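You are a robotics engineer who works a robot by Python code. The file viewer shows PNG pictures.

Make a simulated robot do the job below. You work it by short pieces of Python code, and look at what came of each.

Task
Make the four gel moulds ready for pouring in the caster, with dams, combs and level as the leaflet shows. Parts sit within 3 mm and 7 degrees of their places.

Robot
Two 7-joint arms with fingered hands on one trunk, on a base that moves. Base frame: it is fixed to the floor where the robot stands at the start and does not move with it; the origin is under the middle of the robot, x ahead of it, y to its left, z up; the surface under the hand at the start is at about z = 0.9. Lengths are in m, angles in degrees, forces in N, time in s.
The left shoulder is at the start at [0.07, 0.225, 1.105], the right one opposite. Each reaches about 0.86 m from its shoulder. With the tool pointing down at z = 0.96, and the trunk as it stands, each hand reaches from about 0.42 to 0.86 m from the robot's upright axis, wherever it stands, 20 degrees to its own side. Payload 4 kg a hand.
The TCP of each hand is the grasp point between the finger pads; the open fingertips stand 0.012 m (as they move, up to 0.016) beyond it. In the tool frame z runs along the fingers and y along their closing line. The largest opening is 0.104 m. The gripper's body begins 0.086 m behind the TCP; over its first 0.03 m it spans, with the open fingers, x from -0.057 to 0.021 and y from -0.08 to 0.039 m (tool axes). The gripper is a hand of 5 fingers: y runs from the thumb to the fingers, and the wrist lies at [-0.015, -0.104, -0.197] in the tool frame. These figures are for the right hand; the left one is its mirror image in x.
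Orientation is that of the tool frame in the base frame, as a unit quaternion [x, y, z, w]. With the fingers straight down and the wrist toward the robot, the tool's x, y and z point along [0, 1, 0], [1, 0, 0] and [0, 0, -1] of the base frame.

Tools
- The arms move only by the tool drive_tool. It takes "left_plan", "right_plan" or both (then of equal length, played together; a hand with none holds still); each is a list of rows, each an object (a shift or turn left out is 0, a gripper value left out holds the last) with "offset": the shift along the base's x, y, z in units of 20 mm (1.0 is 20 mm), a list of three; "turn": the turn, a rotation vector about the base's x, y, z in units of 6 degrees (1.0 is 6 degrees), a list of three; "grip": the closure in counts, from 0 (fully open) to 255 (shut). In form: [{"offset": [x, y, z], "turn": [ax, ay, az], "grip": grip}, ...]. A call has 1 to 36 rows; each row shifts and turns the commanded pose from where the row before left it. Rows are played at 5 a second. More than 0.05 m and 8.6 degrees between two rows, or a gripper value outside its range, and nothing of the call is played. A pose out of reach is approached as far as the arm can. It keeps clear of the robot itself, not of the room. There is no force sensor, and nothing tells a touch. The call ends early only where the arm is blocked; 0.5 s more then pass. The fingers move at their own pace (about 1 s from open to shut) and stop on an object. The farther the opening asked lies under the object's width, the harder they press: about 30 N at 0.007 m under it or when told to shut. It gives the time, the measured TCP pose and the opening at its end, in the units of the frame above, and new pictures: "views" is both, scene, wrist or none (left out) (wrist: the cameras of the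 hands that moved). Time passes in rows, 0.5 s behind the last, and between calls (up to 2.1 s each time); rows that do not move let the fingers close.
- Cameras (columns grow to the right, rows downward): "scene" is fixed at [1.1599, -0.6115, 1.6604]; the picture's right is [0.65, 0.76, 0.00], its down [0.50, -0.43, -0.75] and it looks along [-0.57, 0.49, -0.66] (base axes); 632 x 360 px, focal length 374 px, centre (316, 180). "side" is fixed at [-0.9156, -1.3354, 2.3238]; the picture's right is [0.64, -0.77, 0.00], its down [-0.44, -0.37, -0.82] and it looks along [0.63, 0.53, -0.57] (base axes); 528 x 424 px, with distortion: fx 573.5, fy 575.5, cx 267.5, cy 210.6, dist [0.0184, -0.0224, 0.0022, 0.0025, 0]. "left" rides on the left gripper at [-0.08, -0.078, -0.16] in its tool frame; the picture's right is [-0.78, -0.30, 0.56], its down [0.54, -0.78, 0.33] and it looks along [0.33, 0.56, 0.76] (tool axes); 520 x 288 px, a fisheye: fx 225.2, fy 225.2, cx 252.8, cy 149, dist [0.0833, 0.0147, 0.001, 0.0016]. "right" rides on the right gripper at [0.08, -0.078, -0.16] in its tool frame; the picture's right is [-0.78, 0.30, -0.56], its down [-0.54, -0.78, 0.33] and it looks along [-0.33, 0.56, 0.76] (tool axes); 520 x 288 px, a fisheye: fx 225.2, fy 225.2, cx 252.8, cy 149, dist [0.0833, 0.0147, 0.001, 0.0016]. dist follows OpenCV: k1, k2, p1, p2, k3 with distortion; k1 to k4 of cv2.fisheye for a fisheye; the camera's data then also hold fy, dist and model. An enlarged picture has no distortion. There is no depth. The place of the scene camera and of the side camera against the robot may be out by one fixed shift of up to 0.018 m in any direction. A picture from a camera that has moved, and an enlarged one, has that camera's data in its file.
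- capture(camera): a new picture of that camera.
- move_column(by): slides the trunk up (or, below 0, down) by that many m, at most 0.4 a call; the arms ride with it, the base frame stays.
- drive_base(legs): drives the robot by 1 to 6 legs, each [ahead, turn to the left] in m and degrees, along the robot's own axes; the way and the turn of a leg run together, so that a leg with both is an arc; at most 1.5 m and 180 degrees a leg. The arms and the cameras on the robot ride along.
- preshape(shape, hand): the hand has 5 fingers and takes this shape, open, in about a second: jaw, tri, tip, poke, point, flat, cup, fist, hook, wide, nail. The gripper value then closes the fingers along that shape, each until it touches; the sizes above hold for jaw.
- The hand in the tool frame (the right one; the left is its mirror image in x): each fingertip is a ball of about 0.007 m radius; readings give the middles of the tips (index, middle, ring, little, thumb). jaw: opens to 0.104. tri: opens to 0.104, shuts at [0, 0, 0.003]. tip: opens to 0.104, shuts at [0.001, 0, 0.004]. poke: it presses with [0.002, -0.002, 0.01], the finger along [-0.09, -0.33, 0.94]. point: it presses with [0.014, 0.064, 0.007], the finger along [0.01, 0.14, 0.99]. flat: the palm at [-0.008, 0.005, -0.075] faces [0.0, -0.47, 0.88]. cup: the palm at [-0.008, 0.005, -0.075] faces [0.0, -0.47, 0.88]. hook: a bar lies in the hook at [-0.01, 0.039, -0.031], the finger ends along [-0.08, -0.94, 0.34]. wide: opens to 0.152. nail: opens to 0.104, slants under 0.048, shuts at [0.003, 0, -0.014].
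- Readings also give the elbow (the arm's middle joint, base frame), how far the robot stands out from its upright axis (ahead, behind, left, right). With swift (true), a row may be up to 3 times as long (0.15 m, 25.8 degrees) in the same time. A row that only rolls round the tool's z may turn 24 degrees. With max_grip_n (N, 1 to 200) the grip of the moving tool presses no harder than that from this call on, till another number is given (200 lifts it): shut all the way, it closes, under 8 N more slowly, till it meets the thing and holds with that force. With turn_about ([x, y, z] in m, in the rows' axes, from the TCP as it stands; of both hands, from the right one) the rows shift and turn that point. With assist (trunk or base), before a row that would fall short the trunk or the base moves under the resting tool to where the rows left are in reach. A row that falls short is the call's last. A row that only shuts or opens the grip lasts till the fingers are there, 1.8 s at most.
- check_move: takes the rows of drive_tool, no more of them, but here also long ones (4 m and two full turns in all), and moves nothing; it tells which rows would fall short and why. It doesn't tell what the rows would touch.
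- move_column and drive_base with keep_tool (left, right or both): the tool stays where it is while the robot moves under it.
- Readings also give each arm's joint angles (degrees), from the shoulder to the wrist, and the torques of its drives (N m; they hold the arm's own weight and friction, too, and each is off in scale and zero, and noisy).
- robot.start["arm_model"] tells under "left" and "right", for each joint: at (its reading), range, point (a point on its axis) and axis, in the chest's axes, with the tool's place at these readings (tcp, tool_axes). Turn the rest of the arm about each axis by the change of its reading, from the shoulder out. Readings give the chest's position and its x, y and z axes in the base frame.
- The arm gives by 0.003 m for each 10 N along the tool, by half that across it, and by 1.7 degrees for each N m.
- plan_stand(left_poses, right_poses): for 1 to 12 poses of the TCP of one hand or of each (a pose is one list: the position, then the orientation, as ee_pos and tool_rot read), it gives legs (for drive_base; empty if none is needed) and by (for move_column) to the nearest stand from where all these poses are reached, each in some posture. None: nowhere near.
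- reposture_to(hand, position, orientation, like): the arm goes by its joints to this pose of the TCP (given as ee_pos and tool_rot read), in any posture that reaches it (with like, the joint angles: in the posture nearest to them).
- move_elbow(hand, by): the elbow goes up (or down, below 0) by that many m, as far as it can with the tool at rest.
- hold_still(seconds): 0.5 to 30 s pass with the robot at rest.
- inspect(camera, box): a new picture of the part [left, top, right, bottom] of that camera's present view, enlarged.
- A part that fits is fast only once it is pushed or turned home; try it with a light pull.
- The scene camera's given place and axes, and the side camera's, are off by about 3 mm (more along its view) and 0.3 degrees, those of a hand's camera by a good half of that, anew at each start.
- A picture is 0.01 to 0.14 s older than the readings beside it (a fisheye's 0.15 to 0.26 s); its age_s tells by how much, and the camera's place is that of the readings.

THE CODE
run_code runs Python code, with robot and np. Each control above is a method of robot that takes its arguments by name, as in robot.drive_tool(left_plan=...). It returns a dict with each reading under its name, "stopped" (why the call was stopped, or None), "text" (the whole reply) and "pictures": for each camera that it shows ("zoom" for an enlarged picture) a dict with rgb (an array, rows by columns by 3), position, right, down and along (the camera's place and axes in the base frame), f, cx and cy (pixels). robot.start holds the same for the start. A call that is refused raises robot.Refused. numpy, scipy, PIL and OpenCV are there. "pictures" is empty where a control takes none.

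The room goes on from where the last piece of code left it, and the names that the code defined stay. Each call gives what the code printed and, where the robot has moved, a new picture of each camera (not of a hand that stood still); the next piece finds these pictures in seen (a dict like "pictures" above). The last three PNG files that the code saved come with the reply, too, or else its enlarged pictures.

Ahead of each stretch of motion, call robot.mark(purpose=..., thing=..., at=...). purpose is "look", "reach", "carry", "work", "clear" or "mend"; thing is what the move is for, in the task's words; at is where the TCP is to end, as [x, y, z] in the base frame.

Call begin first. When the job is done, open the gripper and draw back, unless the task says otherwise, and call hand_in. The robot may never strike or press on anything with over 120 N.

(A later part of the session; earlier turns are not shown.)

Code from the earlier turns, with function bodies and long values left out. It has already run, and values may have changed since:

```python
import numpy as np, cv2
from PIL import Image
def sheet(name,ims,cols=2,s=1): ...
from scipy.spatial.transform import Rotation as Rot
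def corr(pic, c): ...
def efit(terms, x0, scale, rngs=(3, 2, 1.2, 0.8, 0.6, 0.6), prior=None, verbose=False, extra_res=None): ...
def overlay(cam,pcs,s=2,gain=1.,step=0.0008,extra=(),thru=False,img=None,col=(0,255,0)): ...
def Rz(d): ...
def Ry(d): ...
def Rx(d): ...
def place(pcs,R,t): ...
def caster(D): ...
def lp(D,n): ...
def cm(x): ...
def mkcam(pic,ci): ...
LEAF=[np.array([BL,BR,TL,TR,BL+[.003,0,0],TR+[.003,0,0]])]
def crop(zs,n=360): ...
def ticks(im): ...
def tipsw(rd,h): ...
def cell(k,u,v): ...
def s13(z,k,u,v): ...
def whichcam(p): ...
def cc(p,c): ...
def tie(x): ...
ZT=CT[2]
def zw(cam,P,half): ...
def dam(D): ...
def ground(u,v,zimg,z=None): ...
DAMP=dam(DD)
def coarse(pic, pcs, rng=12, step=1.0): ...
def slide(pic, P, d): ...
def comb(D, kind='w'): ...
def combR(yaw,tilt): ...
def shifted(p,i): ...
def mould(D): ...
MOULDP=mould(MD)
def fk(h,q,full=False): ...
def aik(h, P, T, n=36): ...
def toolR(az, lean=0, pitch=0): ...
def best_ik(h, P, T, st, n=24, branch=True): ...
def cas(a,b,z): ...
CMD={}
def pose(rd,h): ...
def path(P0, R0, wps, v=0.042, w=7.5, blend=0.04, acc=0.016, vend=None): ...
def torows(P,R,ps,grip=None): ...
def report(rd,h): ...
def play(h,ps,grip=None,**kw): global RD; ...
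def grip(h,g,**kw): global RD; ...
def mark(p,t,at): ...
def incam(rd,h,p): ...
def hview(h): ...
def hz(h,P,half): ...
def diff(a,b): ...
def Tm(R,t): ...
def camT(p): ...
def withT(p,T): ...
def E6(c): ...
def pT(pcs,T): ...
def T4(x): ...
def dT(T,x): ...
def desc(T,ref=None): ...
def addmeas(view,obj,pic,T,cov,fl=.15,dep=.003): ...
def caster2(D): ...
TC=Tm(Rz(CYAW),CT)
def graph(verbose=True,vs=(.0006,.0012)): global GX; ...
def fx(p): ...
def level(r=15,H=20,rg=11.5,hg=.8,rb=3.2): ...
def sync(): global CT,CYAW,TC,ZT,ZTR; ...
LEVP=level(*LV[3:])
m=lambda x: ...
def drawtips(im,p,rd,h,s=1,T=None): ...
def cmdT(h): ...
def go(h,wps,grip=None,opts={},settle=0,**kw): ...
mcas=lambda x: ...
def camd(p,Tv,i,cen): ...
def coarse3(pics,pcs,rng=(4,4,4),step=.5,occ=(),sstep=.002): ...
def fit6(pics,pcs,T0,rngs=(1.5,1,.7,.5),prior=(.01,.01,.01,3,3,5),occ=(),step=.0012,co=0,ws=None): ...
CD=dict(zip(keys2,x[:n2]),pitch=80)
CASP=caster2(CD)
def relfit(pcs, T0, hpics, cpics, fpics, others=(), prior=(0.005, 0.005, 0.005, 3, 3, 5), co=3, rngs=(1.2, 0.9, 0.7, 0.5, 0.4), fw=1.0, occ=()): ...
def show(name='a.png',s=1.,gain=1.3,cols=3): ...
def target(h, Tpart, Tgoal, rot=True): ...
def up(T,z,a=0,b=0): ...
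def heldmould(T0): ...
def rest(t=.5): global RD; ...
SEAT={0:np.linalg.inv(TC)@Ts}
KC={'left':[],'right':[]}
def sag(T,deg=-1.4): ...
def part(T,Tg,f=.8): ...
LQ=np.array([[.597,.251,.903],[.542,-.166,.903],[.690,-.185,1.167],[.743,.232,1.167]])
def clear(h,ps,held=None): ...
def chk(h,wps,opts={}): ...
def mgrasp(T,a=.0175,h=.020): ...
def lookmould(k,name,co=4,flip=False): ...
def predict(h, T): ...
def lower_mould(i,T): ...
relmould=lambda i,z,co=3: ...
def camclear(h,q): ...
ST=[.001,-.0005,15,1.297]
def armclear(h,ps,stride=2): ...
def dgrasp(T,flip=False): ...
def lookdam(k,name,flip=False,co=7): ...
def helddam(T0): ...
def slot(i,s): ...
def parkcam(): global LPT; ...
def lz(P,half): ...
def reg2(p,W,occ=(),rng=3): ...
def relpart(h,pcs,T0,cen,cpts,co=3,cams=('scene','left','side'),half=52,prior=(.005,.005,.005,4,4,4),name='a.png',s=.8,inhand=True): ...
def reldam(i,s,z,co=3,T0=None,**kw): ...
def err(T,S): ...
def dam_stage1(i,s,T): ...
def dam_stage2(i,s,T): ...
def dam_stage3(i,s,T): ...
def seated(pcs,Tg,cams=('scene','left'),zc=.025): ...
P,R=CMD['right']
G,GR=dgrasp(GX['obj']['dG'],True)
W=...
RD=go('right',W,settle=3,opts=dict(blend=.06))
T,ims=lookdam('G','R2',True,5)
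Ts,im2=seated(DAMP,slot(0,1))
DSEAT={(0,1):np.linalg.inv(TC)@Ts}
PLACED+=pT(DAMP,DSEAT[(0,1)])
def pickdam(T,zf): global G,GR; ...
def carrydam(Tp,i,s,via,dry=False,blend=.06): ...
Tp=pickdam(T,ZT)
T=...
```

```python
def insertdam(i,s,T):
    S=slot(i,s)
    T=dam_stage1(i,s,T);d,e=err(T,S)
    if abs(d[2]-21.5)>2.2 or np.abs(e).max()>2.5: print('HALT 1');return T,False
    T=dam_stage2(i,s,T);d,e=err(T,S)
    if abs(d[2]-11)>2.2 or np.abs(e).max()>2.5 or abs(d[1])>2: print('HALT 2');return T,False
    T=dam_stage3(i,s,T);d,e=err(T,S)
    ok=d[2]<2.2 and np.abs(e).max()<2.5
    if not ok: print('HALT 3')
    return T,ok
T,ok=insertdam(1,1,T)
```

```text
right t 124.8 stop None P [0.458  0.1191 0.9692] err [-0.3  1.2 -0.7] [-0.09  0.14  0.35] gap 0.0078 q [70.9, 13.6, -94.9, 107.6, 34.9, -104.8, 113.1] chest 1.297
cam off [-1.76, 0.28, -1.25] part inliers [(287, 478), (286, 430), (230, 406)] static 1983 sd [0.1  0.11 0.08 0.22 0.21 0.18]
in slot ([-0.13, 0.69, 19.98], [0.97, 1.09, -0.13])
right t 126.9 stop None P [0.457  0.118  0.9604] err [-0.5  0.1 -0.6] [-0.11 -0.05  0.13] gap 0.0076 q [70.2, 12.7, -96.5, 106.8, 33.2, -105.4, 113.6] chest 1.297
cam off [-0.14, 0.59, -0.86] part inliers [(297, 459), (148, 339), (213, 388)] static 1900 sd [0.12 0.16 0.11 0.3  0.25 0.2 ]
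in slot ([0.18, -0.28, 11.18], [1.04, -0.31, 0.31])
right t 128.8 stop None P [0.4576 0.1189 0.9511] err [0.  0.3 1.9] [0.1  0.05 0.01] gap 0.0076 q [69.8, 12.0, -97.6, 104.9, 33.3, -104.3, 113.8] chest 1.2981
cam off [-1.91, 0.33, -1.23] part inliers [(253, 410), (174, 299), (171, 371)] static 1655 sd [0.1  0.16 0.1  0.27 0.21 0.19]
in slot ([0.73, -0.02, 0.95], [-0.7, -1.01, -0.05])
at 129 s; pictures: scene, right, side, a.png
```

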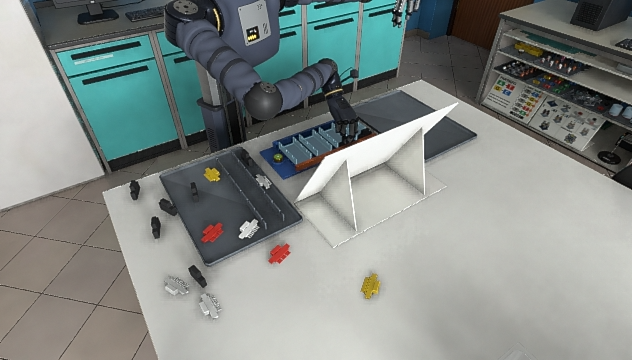

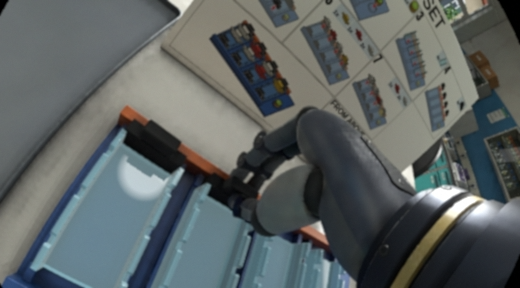

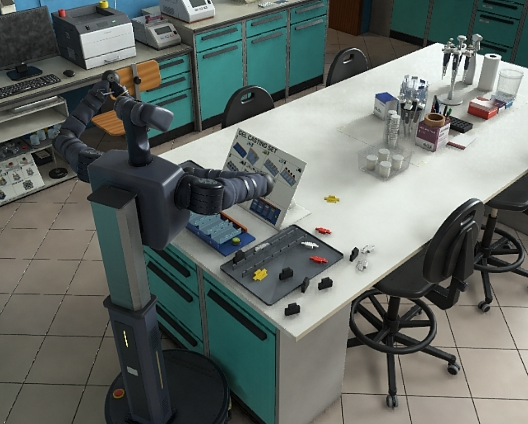

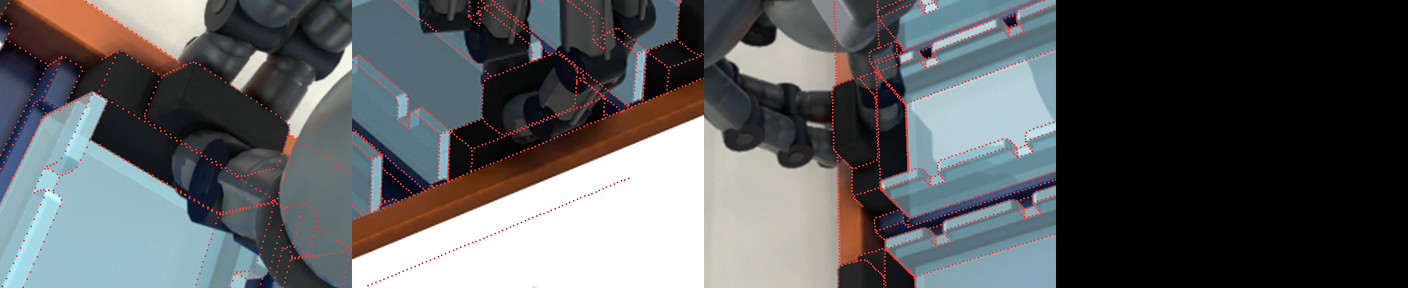

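```python
s9=open('lib9.py').read()
def dam_stage1(i,s,T):
    S=slot(i,s)
    P1,R=target('right',T,up(S,.030,a=s*.0009));P2,R=target('right',T,up(S,.0225,a=s*.0008))
    go('right',[(P1,R,.004),(P2,R,.004)],settle=3,opts=dict(blend=0))
    return reldam(i,s,.0225,cams=('scene','left'))
def dam_stage2(i,s,T):
    S=slot(i,s)
    P1,R=target('right',T,up(S,.0213,a=-s*.0002));P2,R=target('right',T,up(S,.0118,a=-s*.0002))
    go('right',[(P1,R,.002),(P2,R,.004)],settle=3,opts=dict(blend=0))
    return reldam(i,s,.0118,cams=('scene','left'))
def dam_stage3(i,s,T):
    S=slot(i,s);Tg=part(T,S,.75)
    P1,R=target('right',T,up(Tg,.011));P2,R=target('right',T,up(Tg,.0002))
    go('right',[(P1,R,.002),(P2,R,.003)],settle=3,opts=dict(blend=0))
    return reldam(i,s,0.001,4,cams=('scene','left'))
def insertdam(i,s,T):
    S=slot(i,s)
    T=dam_stage1(i,s,T);d,e=err(T,S)
    if abs(d[2]-22.5)>2.5 or np.abs(e).max()>2.5: print('HALT 1');return T,False
    T=dam_stage2(i,s,T);d,e=err(T,S)
    if abs(d[2]-11.8)>2.2 or np.abs(e).max()>2.5 or abs(d[1])>2: print('HALT 2');return T,False
    T=dam_stage3(i,s,T);d,e=err(T,S)
    ok=d[2]<2.4 and np.abs(e).max()<2.5
    if not ok: print('HALT 3')
    return T,ok
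def column(by):
    global RD
    c0=RD['chest position'][2];RD=robot.move_column(by=by);print(RD['stopped'],RD['chest position'],RD['right_ee_pos']);ST[3]=RD['chest position'][2]
    for h in CMD: CMD[h]=(CMD[h][0]+[0,0,by],CMD[h][1])
    report(RD,'right')
P,R=CMD['right'];mark('clear','dam',P+[0,0,.135]);grip('right',184);column(.135)
G,GR=dgrasp(GX['obj']['dF'])
W=[([.47,-.22,1.05],toolR(-35)),(G+[-.01,.01,.065],GR),(G+[0,0,.025],GR,.02)]
r=chk('right',W+[(G,GR)],dict(blend=.06));armclear('right',path(*CMD['right'],W,blend=.06))
```

```text
right t 130.3 stop None P [0.4583 0.1196 0.949 ] err [ 0.7  1.  -0.2] [0.1  0.05 0.01] gap 0.0288 q [69.7, 12.0, -97.6, 104.8, 33.3, -104.2, 113.8] chest 1.2981
[[9.5, 21.0, 3.2], [-9.4, 20.3, 3.7], [-24.5, -6.6, -55.4], [-35.2, -7.8, -61.0], [0.0, -21.7, 3.8]]
None [-0.0001, 0.0016, 1.434] [0.457, 0.1182, 1.0833]
right t 132.6 stop None P [0.457  0.1182 1.0833] err [-0.6 -0.4 -0.9] [0.1  0.05 0.01] gap 0.0288 q [69.5, 11.9, -97.7, 104.6, 33.1, -104.1, 113.8] chest 1.434
leaflet clearance (0.104, 7, 1)
20 rows: every row is in reach
forearm clearance 0.175
at 133 s; pictures: scene, right, left, side
```

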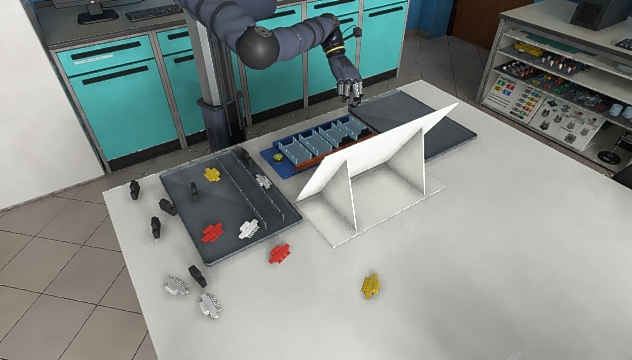

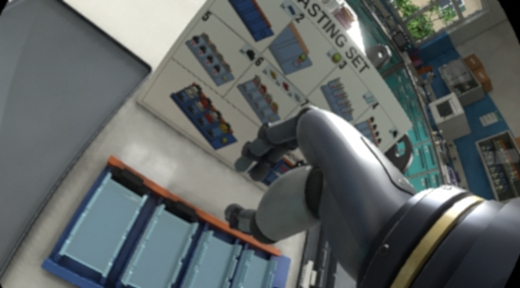

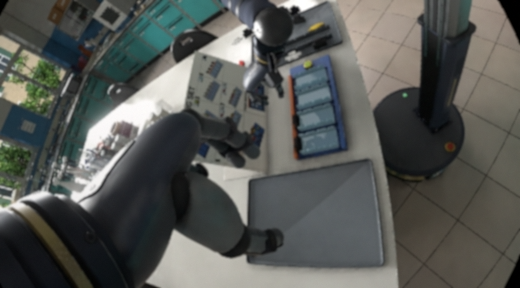

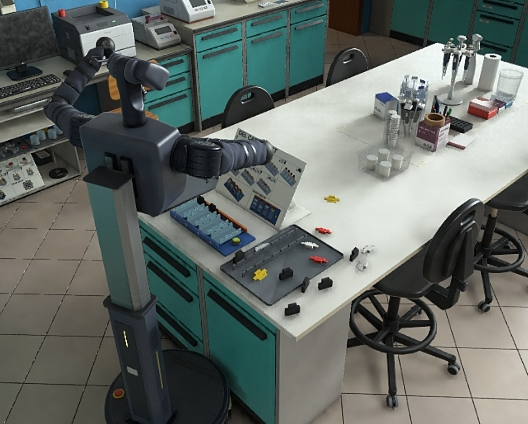

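```python
mark('reach','dam',G)
RD=go('right',W,settle=3,opts=dict(blend=.06))
T,ims=lookdam('F','R3',False,5);parkcam()
def confirm(i,s):
    global PLACED
    Ts,im2=seated(DAMP,slot(i,s));DSEAT[(i,s)]=np.linalg.inv(TC)@Ts;PLACED+=pT(DAMP,DSEAT[(i,s)]);return im2
sheet('a.png',ims+confirm(1,1),3,.6)
```

```text
right t 137.2 stop None P [ 0.597 -0.493  0.964] err [-0.2  1.6 -1.1] [ 0.12 -0.11  0.21] gap 0.0288 q [56.8, 65.0, -93.8, 66.8, 50.6, -67.5, 121.9] chest 1.4343
F ([596.07, -491.99, 900.64], [0.14, 0.09, -84.42]) ([-1.72, -0.85, -1.48], [0.14, 0.09, -0.05]) [(235, 294, 0.07)]
parked cam ([-0.42, 1.3, 1.17], [-0.03, -0.14, -0.01]) [(1331, 1896, 0.16), (2119, 2601, 0.12), (1381, 1837, 0.15)]
seated ([0.72, 0.24, 0.89], [-0.54, -1.27, -0.31]) [(220, 300), (229, 371)]
at 137 s; pictures: scene, right, side, a.png
```

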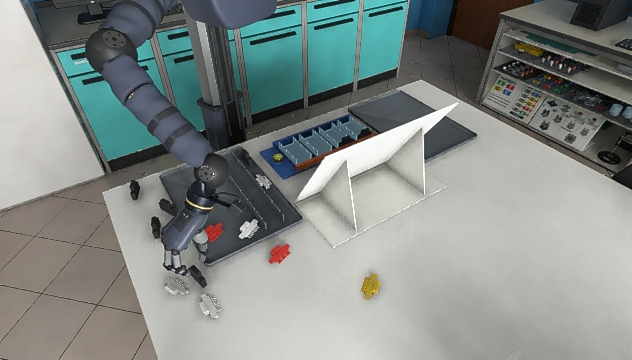

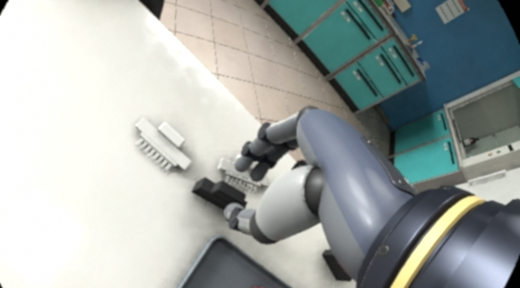

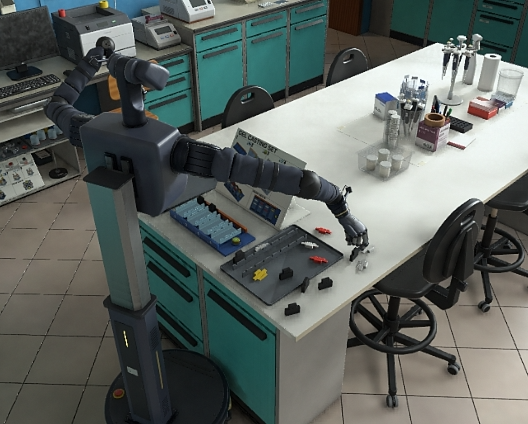

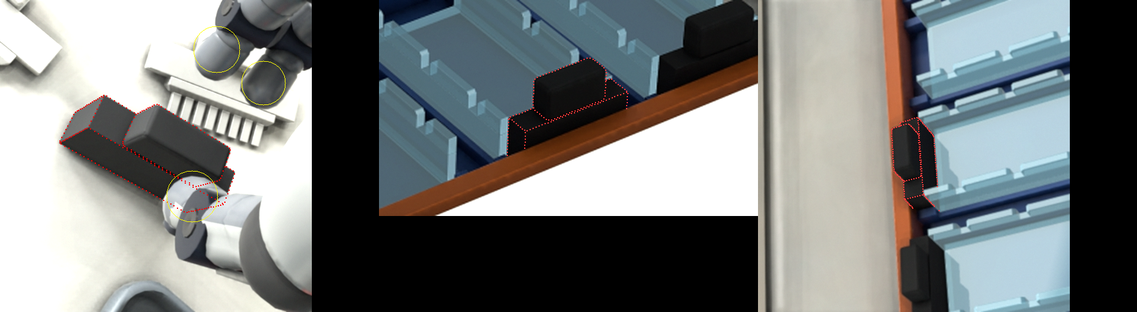

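```python
Tp=pickdam(T,ZT)
if RD['right_finger_gap']>.005:
    T=carrydam(Tp,2,1,[([.49,-.25,1.005],toolR(-40))])
    d,e=err(T,slot(2,1))
    if np.abs(d[:2]).max()<5 and np.abs(e).max()<4: T,ok=insertdam(2,1,T)
```

```text
right t 138.2 stop None P [ 0.5979 -0.4903  0.9406] err [0.8 2.8 0.7] [ 0.12 -0.11  0.26] gap 0.0288 q [56.3, 62.1, -96.9, 62.8, 51.7, -64.3, 123.1] chest 1.4335
right t 139.5 stop None P [ 0.5972 -0.4919  0.9396] err [ 0.1  1.2 -0.3] [ 0.12 -0.11  0.26] gap 0.008 q [56.2, 62.1, -96.9, 62.7, 51.7, -64.2, 123.1] chest 1.4331
[[9.0, 8.9, 3.8], [-7.7, 11.4, 4.2], [-25.1, -7.5, -56.4], [-35.2, -7.8, -61.0], [0.7, -14.4, 2.8]]
([595.14, -490.22, 898.85], [0.89, -1.46, -79.83]) ([-1.85, -0.75, -1.78], [0.74, -1.54, 4.59]) [(194, 291, 0.06)] [0.2928 0.3481 0.8298 0.3281 0.4268 0.3238]
predicted ([-0.35, -1.15, 38.89], [-180.0, 0.0, 85.55])
leaflet clearance (0.073, 10, 1)
19 rows: every row is in reach
right t 144.0 stop None P [0.4477 0.0392 0.9831] err [ 0.5 -1.2 -0.7] [ 0.31 -0.19  0.24] gap 0.0063 q [59.4, 24.2, -103.9, 107.4, 21.8, -94.0, 121.2] chest 1.4312
cam off [-0.11, 0.39, -0.33] part inliers [(297, 494), (278, 430), (168, 428)] static 2215 sd [0.1  0.11 0.08 0.21 0.22 0.17]
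in slot ([0.32, -0.56, 34.13], [-2.75, 1.3, 0.86])
right t 146.2 stop None P [0.447  0.0391 0.9726] err [ 0.3 -0.1  0.4] [0.05 0.2  0.32] gap 0.0065 q [58.4, 24.7, -105.4, 107.0, 18.8, -91.9, 124.4] chest 1.4313
cam off [0.47, 0.26, -0.92] part inliers [(308, 494), (214, 431), (215, 421)] static 2021 sd [0.09 0.11 0.09 0.22 0.2  0.17]
in slot ([0.91, 0.23, 23.36], [-0.18, 0.33, 0.13])
right t 147.7 stop None P [0.446  0.0401 0.9602] err [ 0.6  1.  -0.4] [-0.05  0.14  0.12] gap 0.0067 q [56.9, 24.1, -106.0, 105.4, 17.1, -91.4, 125.3] chest 1.4313
cam off [-1.08, 0.99, -0.66] part inliers [(300, 461), (207, 342), (194, 385)] static 1897 sd [0.1  0.14 0.11 0.27 0.21 0.18]
in slot ([-0.28, 0.65, 11.32], [0.72, -0.96, 0.74])
right t 149.8 stop None P [0.4463 0.0387 0.9507] err [ 0.3 -0.1  1.2] [-0.13 -0.32  0.11] gap 0.007 q [55.9, 23.5, -105.9, 103.3, 16.8, -90.6, 125.2] chest 1.4313
cam off [-1.13, 0.77, -0.61] part inliers [(276, 421), (153, 303), (196, 374)] static 1845 sd [0.1  0.18 0.12 0.31 0.21 0.18]
in slot ([0.08, 0.64, 1.01], [0.94, -0.07, 0.02])
at 150 s; pictures: scene, right, side, b.png, a.png
```

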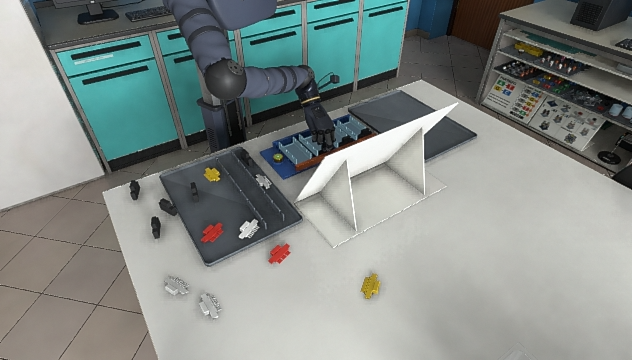

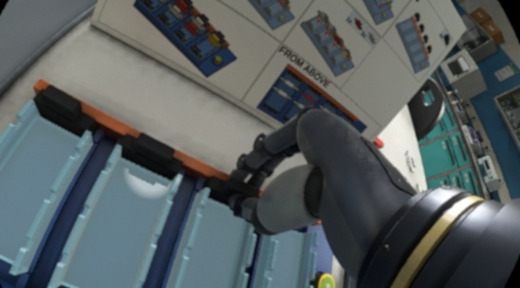

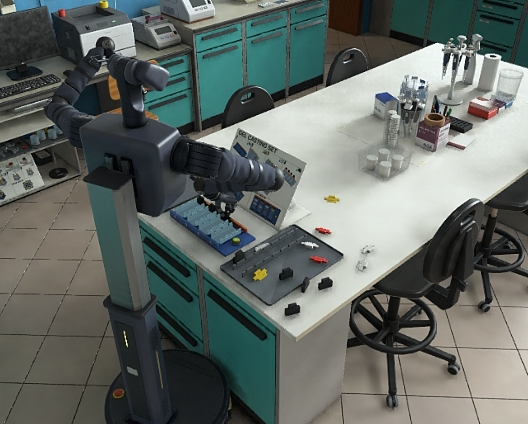

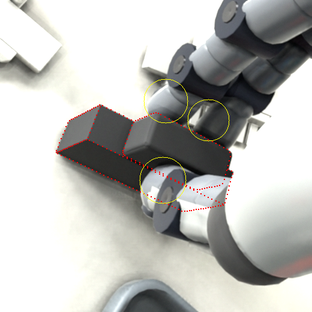

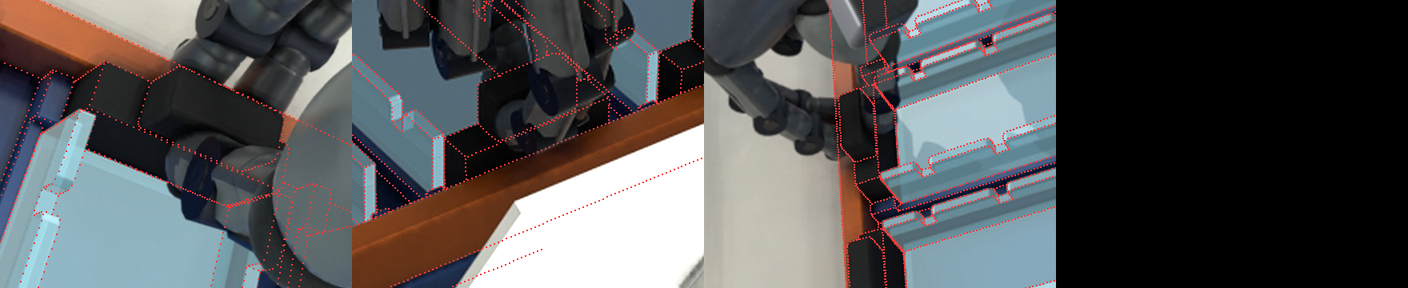

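```python
LEAF=[np.vstack([LQ,LQ+[.004,0,-.002]])]
def nextdam(k,flip,via,name,last):
    global G,GR
    P,R=CMD['right'];G,GR=dgrasp(GX['obj']['d'+k],flip)
    W=[(P+[0,0,.05],R,.025)]+via+[(G+[0,0,.06],GR),(G+[0,0,.025],GR,.02)]
    r=chk('right',W+[(G,GR)],dict(blend=.06))
    if 'every row' not in r['text']: return None
    mark('clear','dam',P+[0,0,.05]);grip('right',184);mark('reach','dam',G)
    go('right',W,settle=3,opts=dict(blend=.06))
    T,ims=lookdam(k,name,flip,5);sheet('a.png',ims+confirm(*last),3,.6);return T
T=nextdam('E',True,[([.44,-.25,1.005],toolR(25))],'R4',(2,1))
```

```text
leaflet clearance (0.096, 6, 2)
19 rows: every row is in reach
right t 151.3 stop None P [0.4463 0.0387 0.9503] err [ 0.3 -0.1  0.8] [-0.13 -0.32  0.11] gap 0.0287 q [55.9, 23.5, -105.9, 103.3, 16.8, -90.5, 125.2] chest 1.4313
[[8.6, 22.0, 3.9], [-8.2, 21.2, 4.0], [-25.3, -8.6, -55.8], [-36.4, -7.7, -62.0], [-0.5, -23.2, 3.5]]
right t 156.2 stop None P [ 0.3905 -0.505   0.9643] err [-0.1 -1.3 -0.8] [ 0.11 -0.03  0.09] gap 0.0287 q [-5.7, 92.3, -62.1, 72.8, 5.9, 46.4, 42.4] chest 1.4311
E ([392.65, -504.89, 901.31], [0.06, 0.05, 63.85]) ([0.83, -2.41, -0.81], [0.06, 0.05, -0.04]) [(223, 294, 0.04)]
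seated ([0.27, 0.36, 0.85], [0.33, 0.12, -0.04]) [(243, 300), (274, 380)]
at 156 s; pictures: scene, right, side, a.png
```

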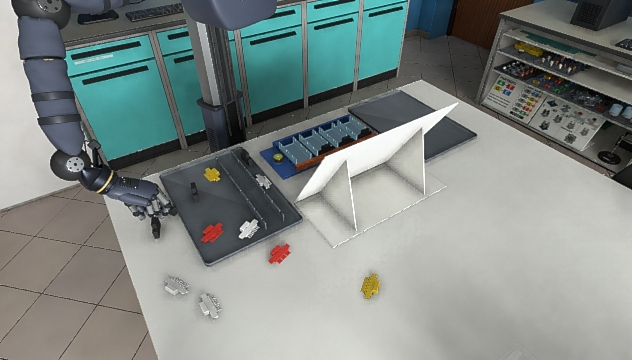

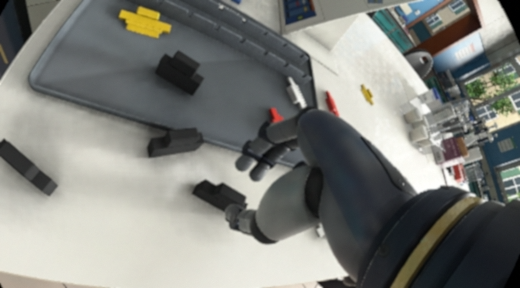

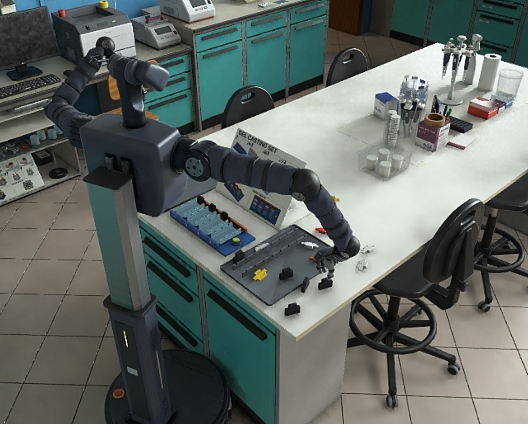

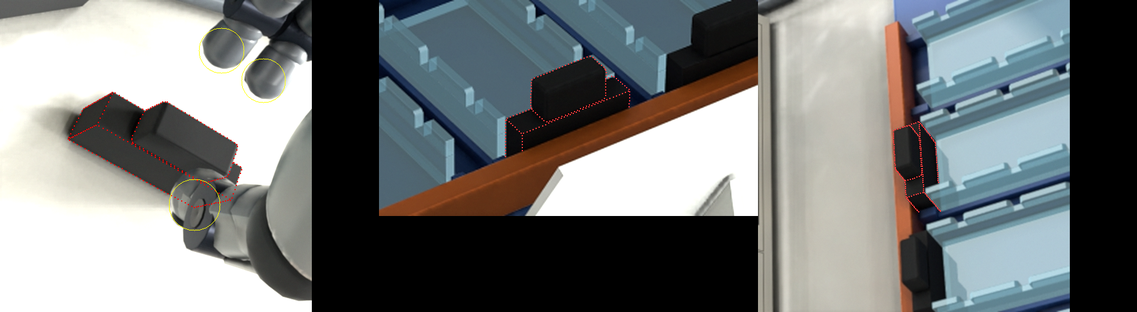

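```python
for k,hf in(('D',40),('B',32),('C',40)):
    T0=GX['obj']['d'+k];p=hz('right',(T0@[0,0,.02,1])[:3],hf)
    Tk,info,cov=fit6([p],DAMP,T0,co=5,prior=(.01,.01,.01,.3,.3,5));print(k,desc(Tk,T0),info)
    if info[0][0]>.6*info[0][1]: addmeas('R4','d'+k,p,Tk,cov,dep=.008)
Tp=pickdam(T,ZT)
if RD['right_finger_gap']>.005:
    T=carrydam(Tp,3,1,[([.44,-.27,1.005],toolR(25))])
```

```text
D ([0.63, 1.91, -0.38], [-0.08, -0.17, 0.07]) [(288, 295, 0.04)]
B ([-1.5, 1.31, -1.05], [0.07, -0.05, -0.28]) [(237, 262, 0.08)]
C ([-0.11, 1.27, 0.84], [0.05, -0.11, -0.1]) [(205, 213, 0.03)]
right t 157.2 stop None P [ 0.3952 -0.5032  0.9388] err [ 1.1  0.8 -1.1] [0.14 0.09 0.13] gap 0.0287 q [-4.6, 87.1, -60.9, 67.7, 1.4, 46.9, 44.4] chest 1.4312
right t 158.5 stop None P [ 0.3954 -0.5036  0.9391] err [ 1.3  0.4 -0.8] [-0.03 -0.11  0.02] gap 0.0071 q [-4.6, 87.2, -60.9, 67.8, 1.5, 46.8, 44.3] chest 1.4311
[[9.3, 8.4, 4.3], [-9.0, 8.1, 3.8], [-24.6, -7.0, -57.8], [-36.1, -8.4, -63.3], [0.1, -13.8, 2.9]]
([390.45, -505.58, 900.11], [0.11, -0.06, 65.52]) ([-1.58, 1.67, -1.2], [0.05, -0.11, 1.67]) [(201, 293, 0.07)] [0.3586 0.1901 0.6965 0.3072 0.4899 0.3856]
predicted ([1.57, -3.17, 37.46], [-180.0, 0.0, 88.36])
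leaflet clearance (0.1, 9, 1)
16 rows: every row is in reach
right t 164.0 stop None P [ 0.4396 -0.0412  0.9832] err [ 0.4 -0.1  0.8] [0.25 0.06 0.28] gap 0.0065 q [61.4, 38.1, -110.4, 118.3, 16.9, -88.5, 121.5] chest 1.431
cam off [-0.83, 0.72, -2.37] part inliers [(299, 493), (283, 433), (184, 421)] static 1931 sd [0.08 0.1  0.08 0.19 0.19 0.16]
in slot ([1.03, 0.52, 34.13], [0.92, 1.26, -2.21])
at 164 s; pictures: scene, right, side, b.png, a.png
```

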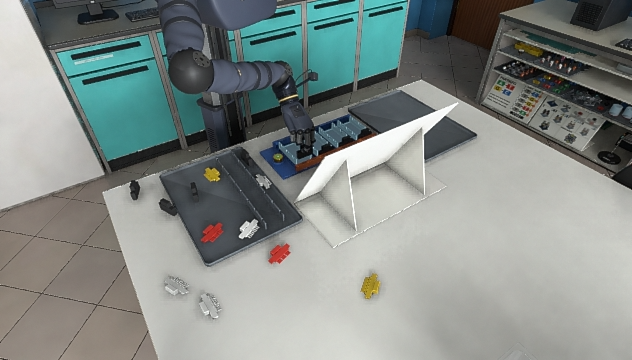

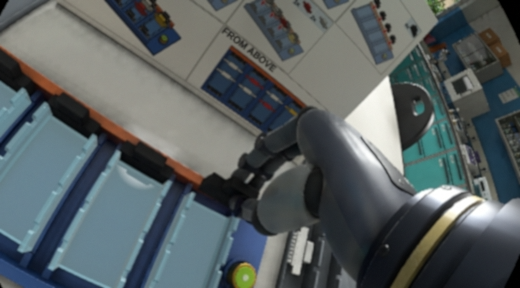

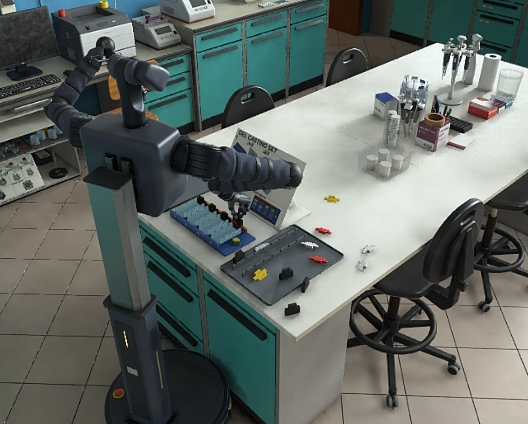

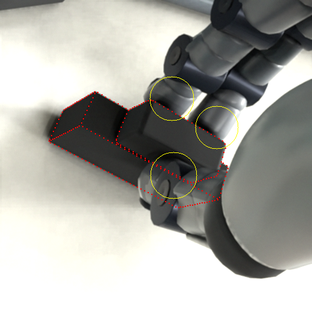

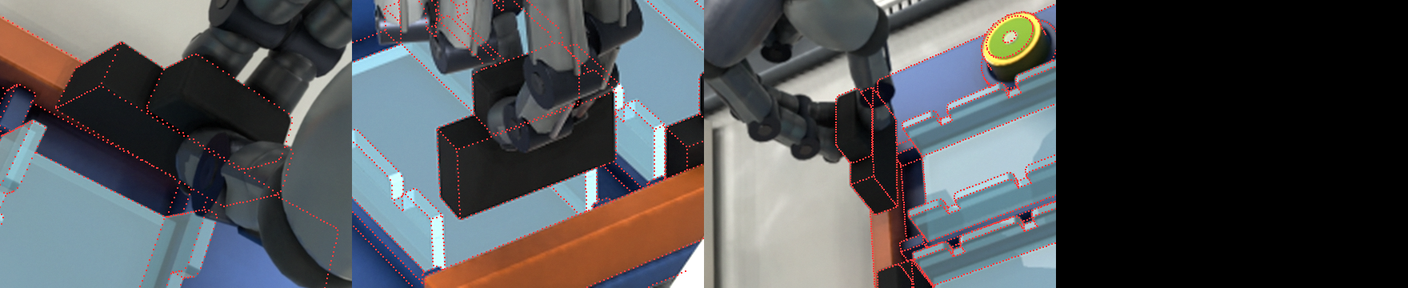

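```python
T,ok=insertdam(3,1,T);Image.open('a.png').save('c.png')
if ok: T=nextdam('D',False,[([.39,-.25,1.005],toolR(-40))],'R5',(3,1))
```

```text
right t 165.9 stop None P [ 0.4384 -0.0408  0.9709] err [0.1 0.  0.1] [0.2  0.05 0.17] gap 0.0057 q [60.3, 37.3, -111.8, 116.8, 14.0, -87.8, 120.8] chest 1.431
cam off [-0.76, -1.51, -1.25] part inliers [(297, 482), (285, 433), (194, 409)] static 1751 sd [0.09 0.11 0.08 0.21 0.2  0.16]
in slot ([0.65, -0.9, 22.26], [-0.27, 0.83, 2.57])
HALT 1
at 166 s; pictures: scene, right, side, a.png, c.png
```

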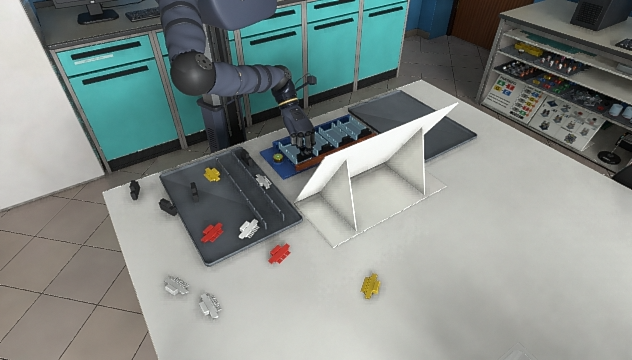

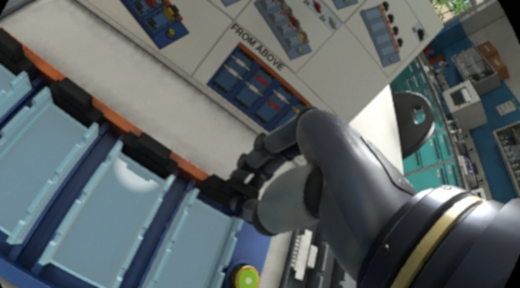

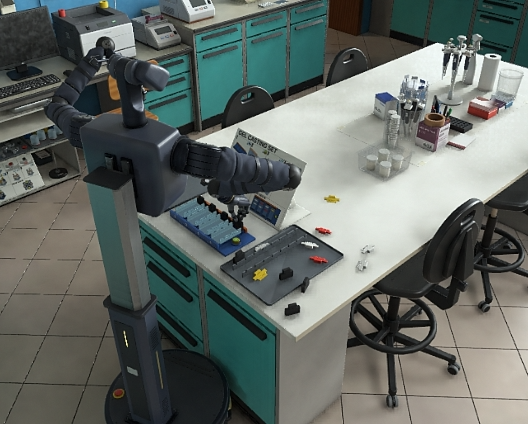

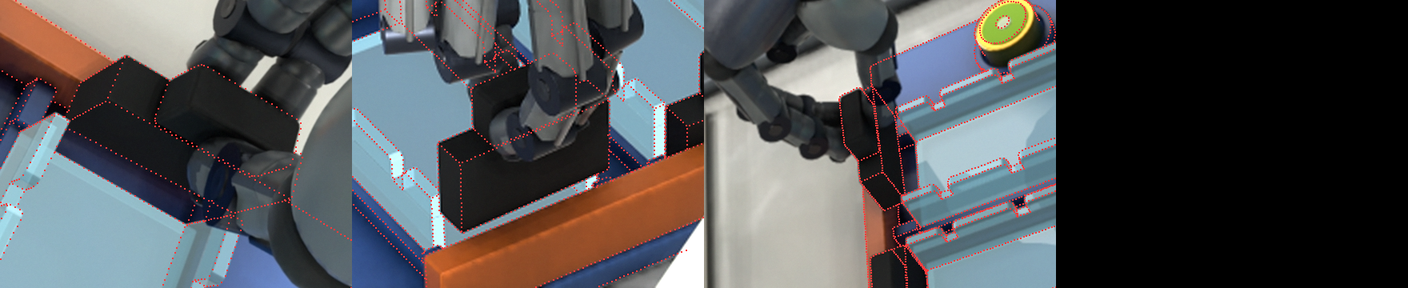

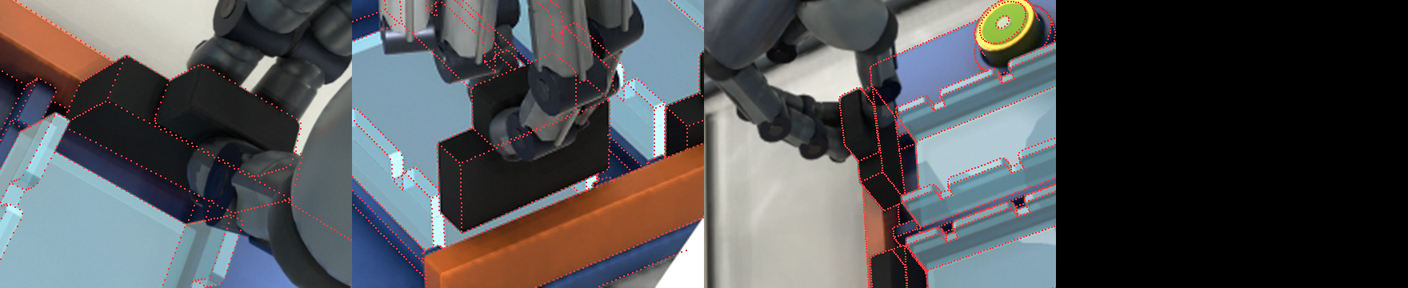

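```python
def insertdam(i,s,T,start=1):
    S=slot(i,s)
    if start<=1:
        T=dam_stage1(i,s,T);d,e=err(T,S)
        if abs(d[2]-22.5)>2.5 or np.abs(e).max()>3.2: print('HALT 1');return T,False
    if start<=2:
        T=dam_stage2(i,s,T);d,e=err(T,S)
        if abs(d[2]-11.8)>2.2 or np.abs(e).max()>2.5 or abs(d[1])>2: print('HALT 2');return T,False
    T=dam_stage3(i,s,T);d,e=err(T,S)
    ok=d[2]<2.4 and np.abs(e).max()<2.5
    if not ok: print('HALT 3')
    return T,ok
T,ok=insertdam(3,1,T,2)
if ok: T=nextdam('D',False,[([.39,-.25,1.005],toolR(-40))],'R5',(3,1))
```

```text
right t 168.6 stop None P [ 0.4363 -0.0409  0.961 ] err [-0.7 -0.9  0.6] [ 0.32  0.04 -0.  ] gap 0.0056 q [58.8, 35.6, -112.2, 114.8, 13.1, -89.1, 124.2] chest 1.4328
cam off [-0.43, 1.52, -0.26] part inliers [(282, 450), (214, 347), (191, 378)] static 1591 sd [0.11 0.14 0.1  0.26 0.22 0.19]
in slot ([-0.37, 1.16, 12.81], [0.19, -0.6, -0.38])
right t 170.3 stop None P [ 0.4381 -0.0393  0.9478] err [0.7 1.6 0. ] [ 0.08 -0.23  0.35] gap 0.0056 q [57.8, 35.1, -112.4, 112.6, 12.4, -87.5, 123.6] chest 1.4328
cam off [-0.69, -0.03, -0.2] part inliers [(270, 417), (180, 303), (204, 368)] static 1509 sd [0.09 0.15 0.1  0.26 0.19 0.16]
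in slot ([0.05, 0.89, 1.16], [0.47, 0.51, -0.25])
leaflet clearance (0.095, 0, 1)
16 rows: every row is in reach
right t 172.0 stop None P [ 0.4385 -0.0395  0.9485] err [1.1 1.4 0.7] [0.02 0.02 0.19] gap 0.0265 q [57.7, 35.0, -112.4, 112.5, 12.4, -87.4, 123.7] chest 1.4328
[[8.4, 20.1, 3.5], [-9.3, 21.6, 4.7], [-24.8, -6.5, -55.7], [-36.5, -7.7, -61.9], [-1.6, -23.3, 3.5]]
right t 175.9 stop None P [ 0.3402 -0.4529  0.9646] err [-1.4  0.1 -0.5] [0.1  0.13 0.12] gap 0.0266 q [48.9, 90.8, -114.3, 119.8, 19.2, -69.4, 155.6] chest 1.433
D ([341.42, -451.91, 899.58], [0.11, 0.06, -72.89]) ([-0.06, 0.11, -2.54], [0.11, 0.06, -0.02]) [(236, 294, 0.04)]
seated ([0.17, 0.8, 0.9], [0.2, -0.04, -0.27]) [(229, 302), (256, 367)]
at 176 s; pictures: scene, right, side, a.png
```

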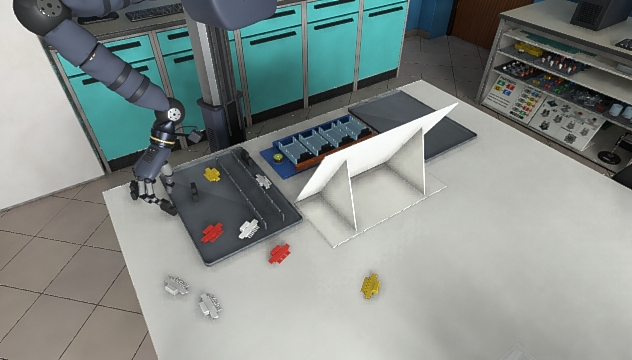

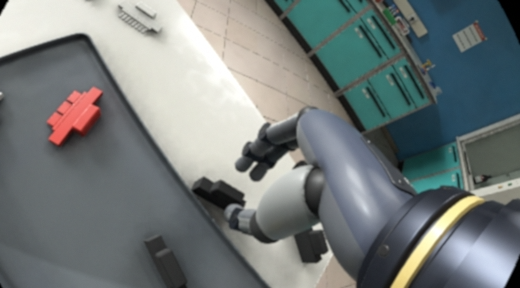

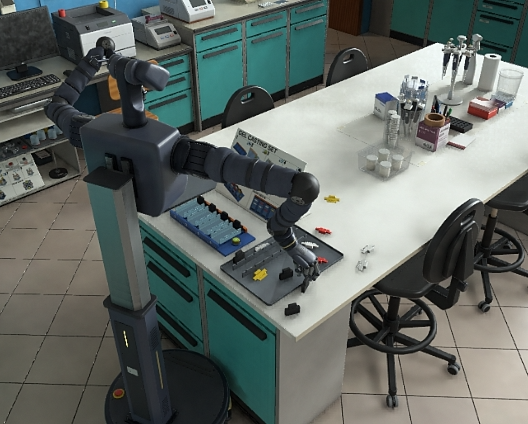

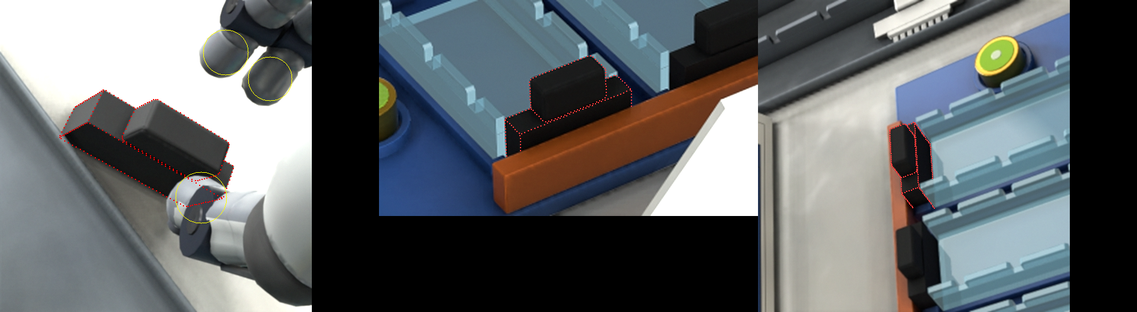

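```python
CSEAT={}
def rebuild():
    global PLACED
    PLACED=pT(LEVP,Tm(np.eye(3),[-.0005,CD['rb']/1000+.0004,.0101]))
    for i in SEAT: PLACED+=pT(MOULDP,SEAT[i])
    for k in DSEAT: PLACED+=pT(DAMP,DSEAT[k])
    for k,(kind,Tk) in CSEAT.items(): PLACED+=pT(COMBP[kind],Tk)
def remould():
    global PLACED
    hview('left')
    for i in range(4):
        Tg=TC@SEAT[i];S_=SEAT.pop(i);rebuild();W=pT(CASP+PLACED,TC);cen=(Tg@[-.015,0,.015,1])[:3]
        fp=[zw('scene',cen,30),zw('side',cen,24),reg2(lz(cen,20),W,pT(MOULDP,Tg))]
        mp=lambda x:pT(MOULDP,Tg@Tm(Rz(x[2]),[x[0],x[1],0]));ms=lambda x:W;terms=[];n=3
        for p in fp:
            terms+=[dict(pic=p,model=mp,cam=shifted(p,n),step=.001,occ=W+LEAF),dict(pic=p,model=ms,cam=shifted(p,n),step=.002,occ=pT(MOULDP,Tg)+LEAF)];n+=2
        x,info=efit(terms,np.zeros(n),[.001]*2+[1]+[.001]*(n-3),rngs=(1.2,.8,.5),prior=[.002]*2+[1]+[.0005]*(n-3))
        SEAT[i]=S_@Tm(Rz(x[2]),[x[0],x[1],0]);print(i,desc(SEAT[i]),[(a,b) for a,b,c in info[::2]])
    rebuild()
remould()
Tp=pickdam(T,ZT)
carrydam(Tp,0,-1,[([.39,-.25,1.0],toolR(-40)),([.39,-.05,1.0],toolR(-15))],dry=True)
```

```text
0 ([-0.45, 119.6, 10.94], [0.23, 0.06, 0.0]) [(602, 724), (762, 928), (847, 1013)]
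1 ([0.47, 39.45, 10.82], [0.21, 0.04, -0.13]) [(609, 729), (873, 957), (780, 1027)]
2 ([-0.44, -40.5, 10.74], [0.21, 0.05, 0.01]) [(599, 746), (841, 933), (725, 1006)]
3 ([-0.39, -119.76, 10.73], [0.18, 0.05, -0.25]) [(614, 735), (855, 924), (734, 994)]
right t 176.9 stop None P [ 0.342  -0.4522  0.9399] err [-0.7  0.7 -0. ] [0.11 0.02 0.14] gap 0.0266 q [47.0, 86.6, -115.1, 115.6, 18.3, -68.0, 158.9] chest 1.433
right t 178.4 stop None P [ 0.3416 -0.4521  0.94  ] err [-1.1  0.8  0.1] [0.11 0.02 0.14] gap 0.0066 q [47.0, 86.6, -115.1, 115.7, 18.3, -68.1, 158.8] chest 1.433
[[8.1, 9.6, 4.5], [-9.6, 9.8, 4.0], [-24.9, -7.1, -60.0], [-35.6, -6.6, -65.8], [0.3, -12.2, 3.1]]
([340.28, -449.28, 901.28], [1.06, 1.23, -74.75]) ([-2.85, -0.32, 1.7], [0.95, 1.16, -1.87]) [(186, 292, 0.07)] [0.2132 0.3803 0.8437 0.4303 0.4326 0.3965]
predicted ([-0.15, -0.38, 37.27], [180.0, 0.0, 91.93])
leaflet clearance (0.144, 9, 1)
21 rows: every row is in reach
at 178 s; pictures: scene, right, side, b.png
```

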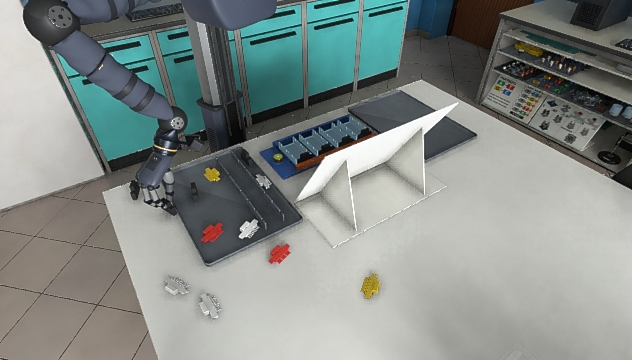

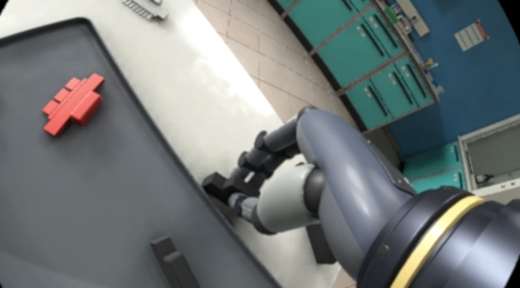

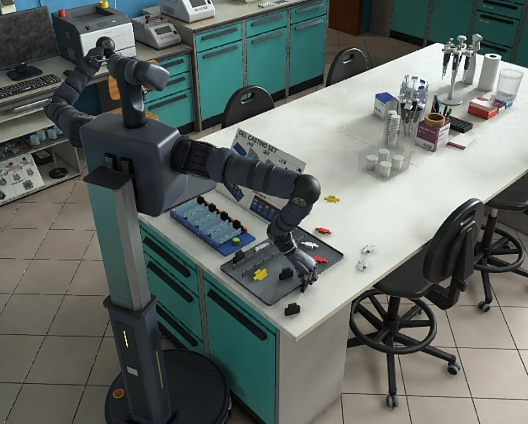

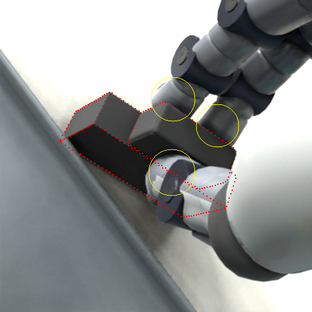

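```python
def dam_stage2(i,s,T):
    S=slot(i,s);ao=s*min(.0611-abs((np.linalg.inv(TC)@S)[0,3]),-.0002)
    P1,R=target('right',T,up(S,.0215,a=ao));P2,R=target('right',T,up(S,.0118,a=ao))
    go('right',[(P1,R,.002),(P2,R,.004)],settle=3,opts=dict(blend=0))
    return reldam(i,s,.0118,cams=('scene','left'))
def dam_stage3(i,s,T):
    S=slot(i,s);ao=s*min(.0613-abs((np.linalg.inv(TC)@S)[0,3]),0);Tg=part(T,up(S,0,a=ao),.75)
    P1,R=target('right',T,up(Tg,.011));P2,R=target('right',T,up(Tg,.0002))
    go('right',[(P1,R,.002),(P2,R,.003)],settle=3,opts=dict(blend=0))
    return reldam(i,s,0.001,4,cams=('scene','left'))
def reldam(i,s,z,co=3,T0=None,**kw):
    S=slot(i,s);T0=up(S,z) if T0 is None else T0
    cp=[((S@[0,.065,.005,1])[:3],45),((S@[-.075,.02,.015,1])[:3],55)] if s>0 else [((S@[.01,.06,.005,1])[:3],45),((S@[.07,.035,.015,1])[:3],42)]
    T=relpart('right',DAMP,T0,(T0@[0,0,.015,1])[:3],cp,co=co,**kw)
    print('in slot',desc(T,S));return T
T=carrydam(Tp,0,-1,[([.39,-.25,1.0],toolR(-40)),([.39,-.05,1.0],toolR(-15))])
```

```text
leaflet clearance (0.144, 9, 1)
21 rows: every row is in reach
right t 183.3 stop None P [0.3433 0.2166 0.9813] err [ 0.2  1.8 -0.9] [ 0.23 -0.25 -0.13] gap 0.0067 q [47.5, -6.7, -97.6, 86.6, 14.5, -103.4, 114.9] chest 1.4329
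cam off [-1.91, 0.52, -0.14] part inliers [(284, 492), (242, 430), (227, 433)] static 1724 sd [0.08 0.12 0.1  0.23 0.17 0.16]
in slot ([-1.81, 2.68, 33.54], [1.35, 0.59, 2.35])
at 183 s; pictures: scene, right, side, a.png
```

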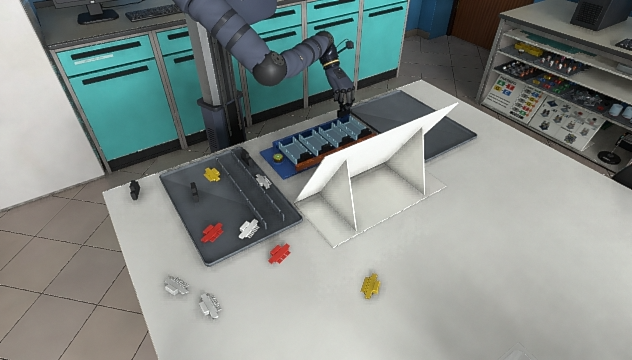

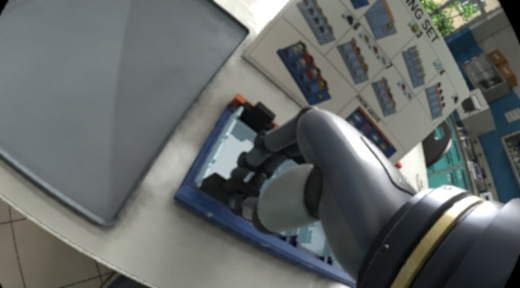

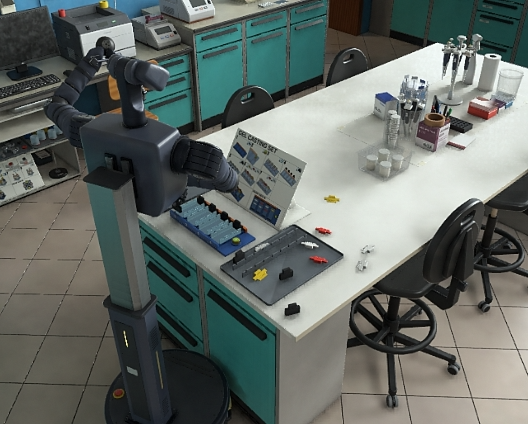

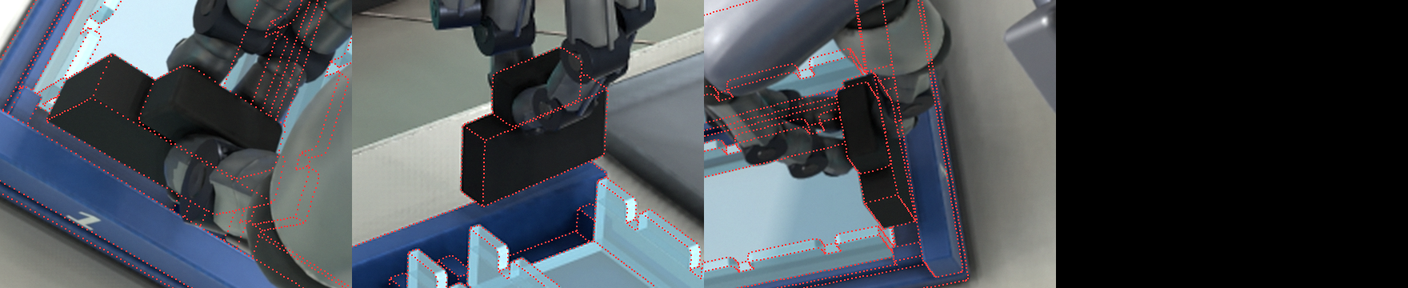

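```python
T,ok=insertdam(0,-1,T);Image.open('a.png').save('c.png')
if ok: T=nextdam('B',True,[([.39,-.05,1.0],toolR(10)),([.39,-.25,1.0],toolR(45))],'R6',(0,-1))
```

```text
right t 185.3 stop None P [0.3434 0.215  0.9718] err [-0.   2.1  0.6] [-0.24 -0.12  0.27] gap 0.0068 q [44.0, -8.0, -95.3, 83.1, 10.8, -104.8, 112.7] chest 1.4321
cam off [-3.16, 0.79, -1.36] part inliers [(280, 492), (203, 420), (201, 435)] static 1596 sd [0.08 0.11 0.1  0.23 0.18 0.17]
in slot ([-1.33, -0.4, 23.07], [-0.12, -0.17, 0.74])
right t 187.1 stop None P [0.3453 0.2121 0.9593] err [-0.1 -0.8 -0.6] [-0.11  0.1   0.11] gap 0.0068 q [40.8, -7.6, -92.8, 81.4, 7.2, -103.5, 111.0] chest 1.4318
cam off [-2.65, 1.16, -0.83] part inliers [(219, 404), (199, 389), (171, 384)] static 1491 sd [0.14 0.13 0.1  0.26 0.27 0.2 ]
in slot ([0.39, -1.51, 11.78], [0.02, 0.12, 0.86])
right t 189.1 stop None P [0.345  0.2143 0.9501] err [-0.4  0.2  1.7] [0.07 0.   0.11] gap 0.0055 q [39.9, -8.4, -93.1, 78.8, 6.4, -102.2, 111.6] chest 1.4318
cam off [-3.51, 1.47, 1.55] part inliers [(201, 346), (118, 280), (140, 310)] static 1298 sd [0.23 0.24 0.12 0.4  0.42 0.22]
in slot ([0.32, 0.08, 1.14], [0.17, -1.98, -0.24])
leaflet clearance (0.137, 11, 2)
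20 rows: every row is in reach
right t 190.6 stop None P [0.3443 0.2155 0.9478] err [-1.1  1.4 -0.6] [-0.01  0.09  0.11] gap 0.0301 q [39.8, -8.4, -93.2, 78.7, 6.4, -102.0, 111.6] chest 1.4318
[[9.4, 21.4, 4.4], [-7.3, 22.0, 3.4], [-25.1, -7.4, -55.9], [-37.4, -7.0, -63.9], [-0.1, -22.9, 3.5]]
right t 195.5 stop None P [ 0.3385 -0.3653  0.9705] err [-0.1  0.7  0.9] [ 0.07 -0.25  0.16] gap 0.0298 q [4.6, 97.7, -73.8, 104.7, 11.0, 22.2, 32.5] chest 1.4318
B ([339.46, -367.44, 905.16], [0.07, 0.1, 68.66]) ([0.03, -1.35, -1.43], [0.07, 0.1, 0.03]) [(216, 294, 0.08)]
seated ([0.87, 0.21, 1.12], [-0.25, -0.54, -0.08]) [(202, 276), (157, 295)]
at 196 s; pictures: scene, right, side, c.png, a.png
```

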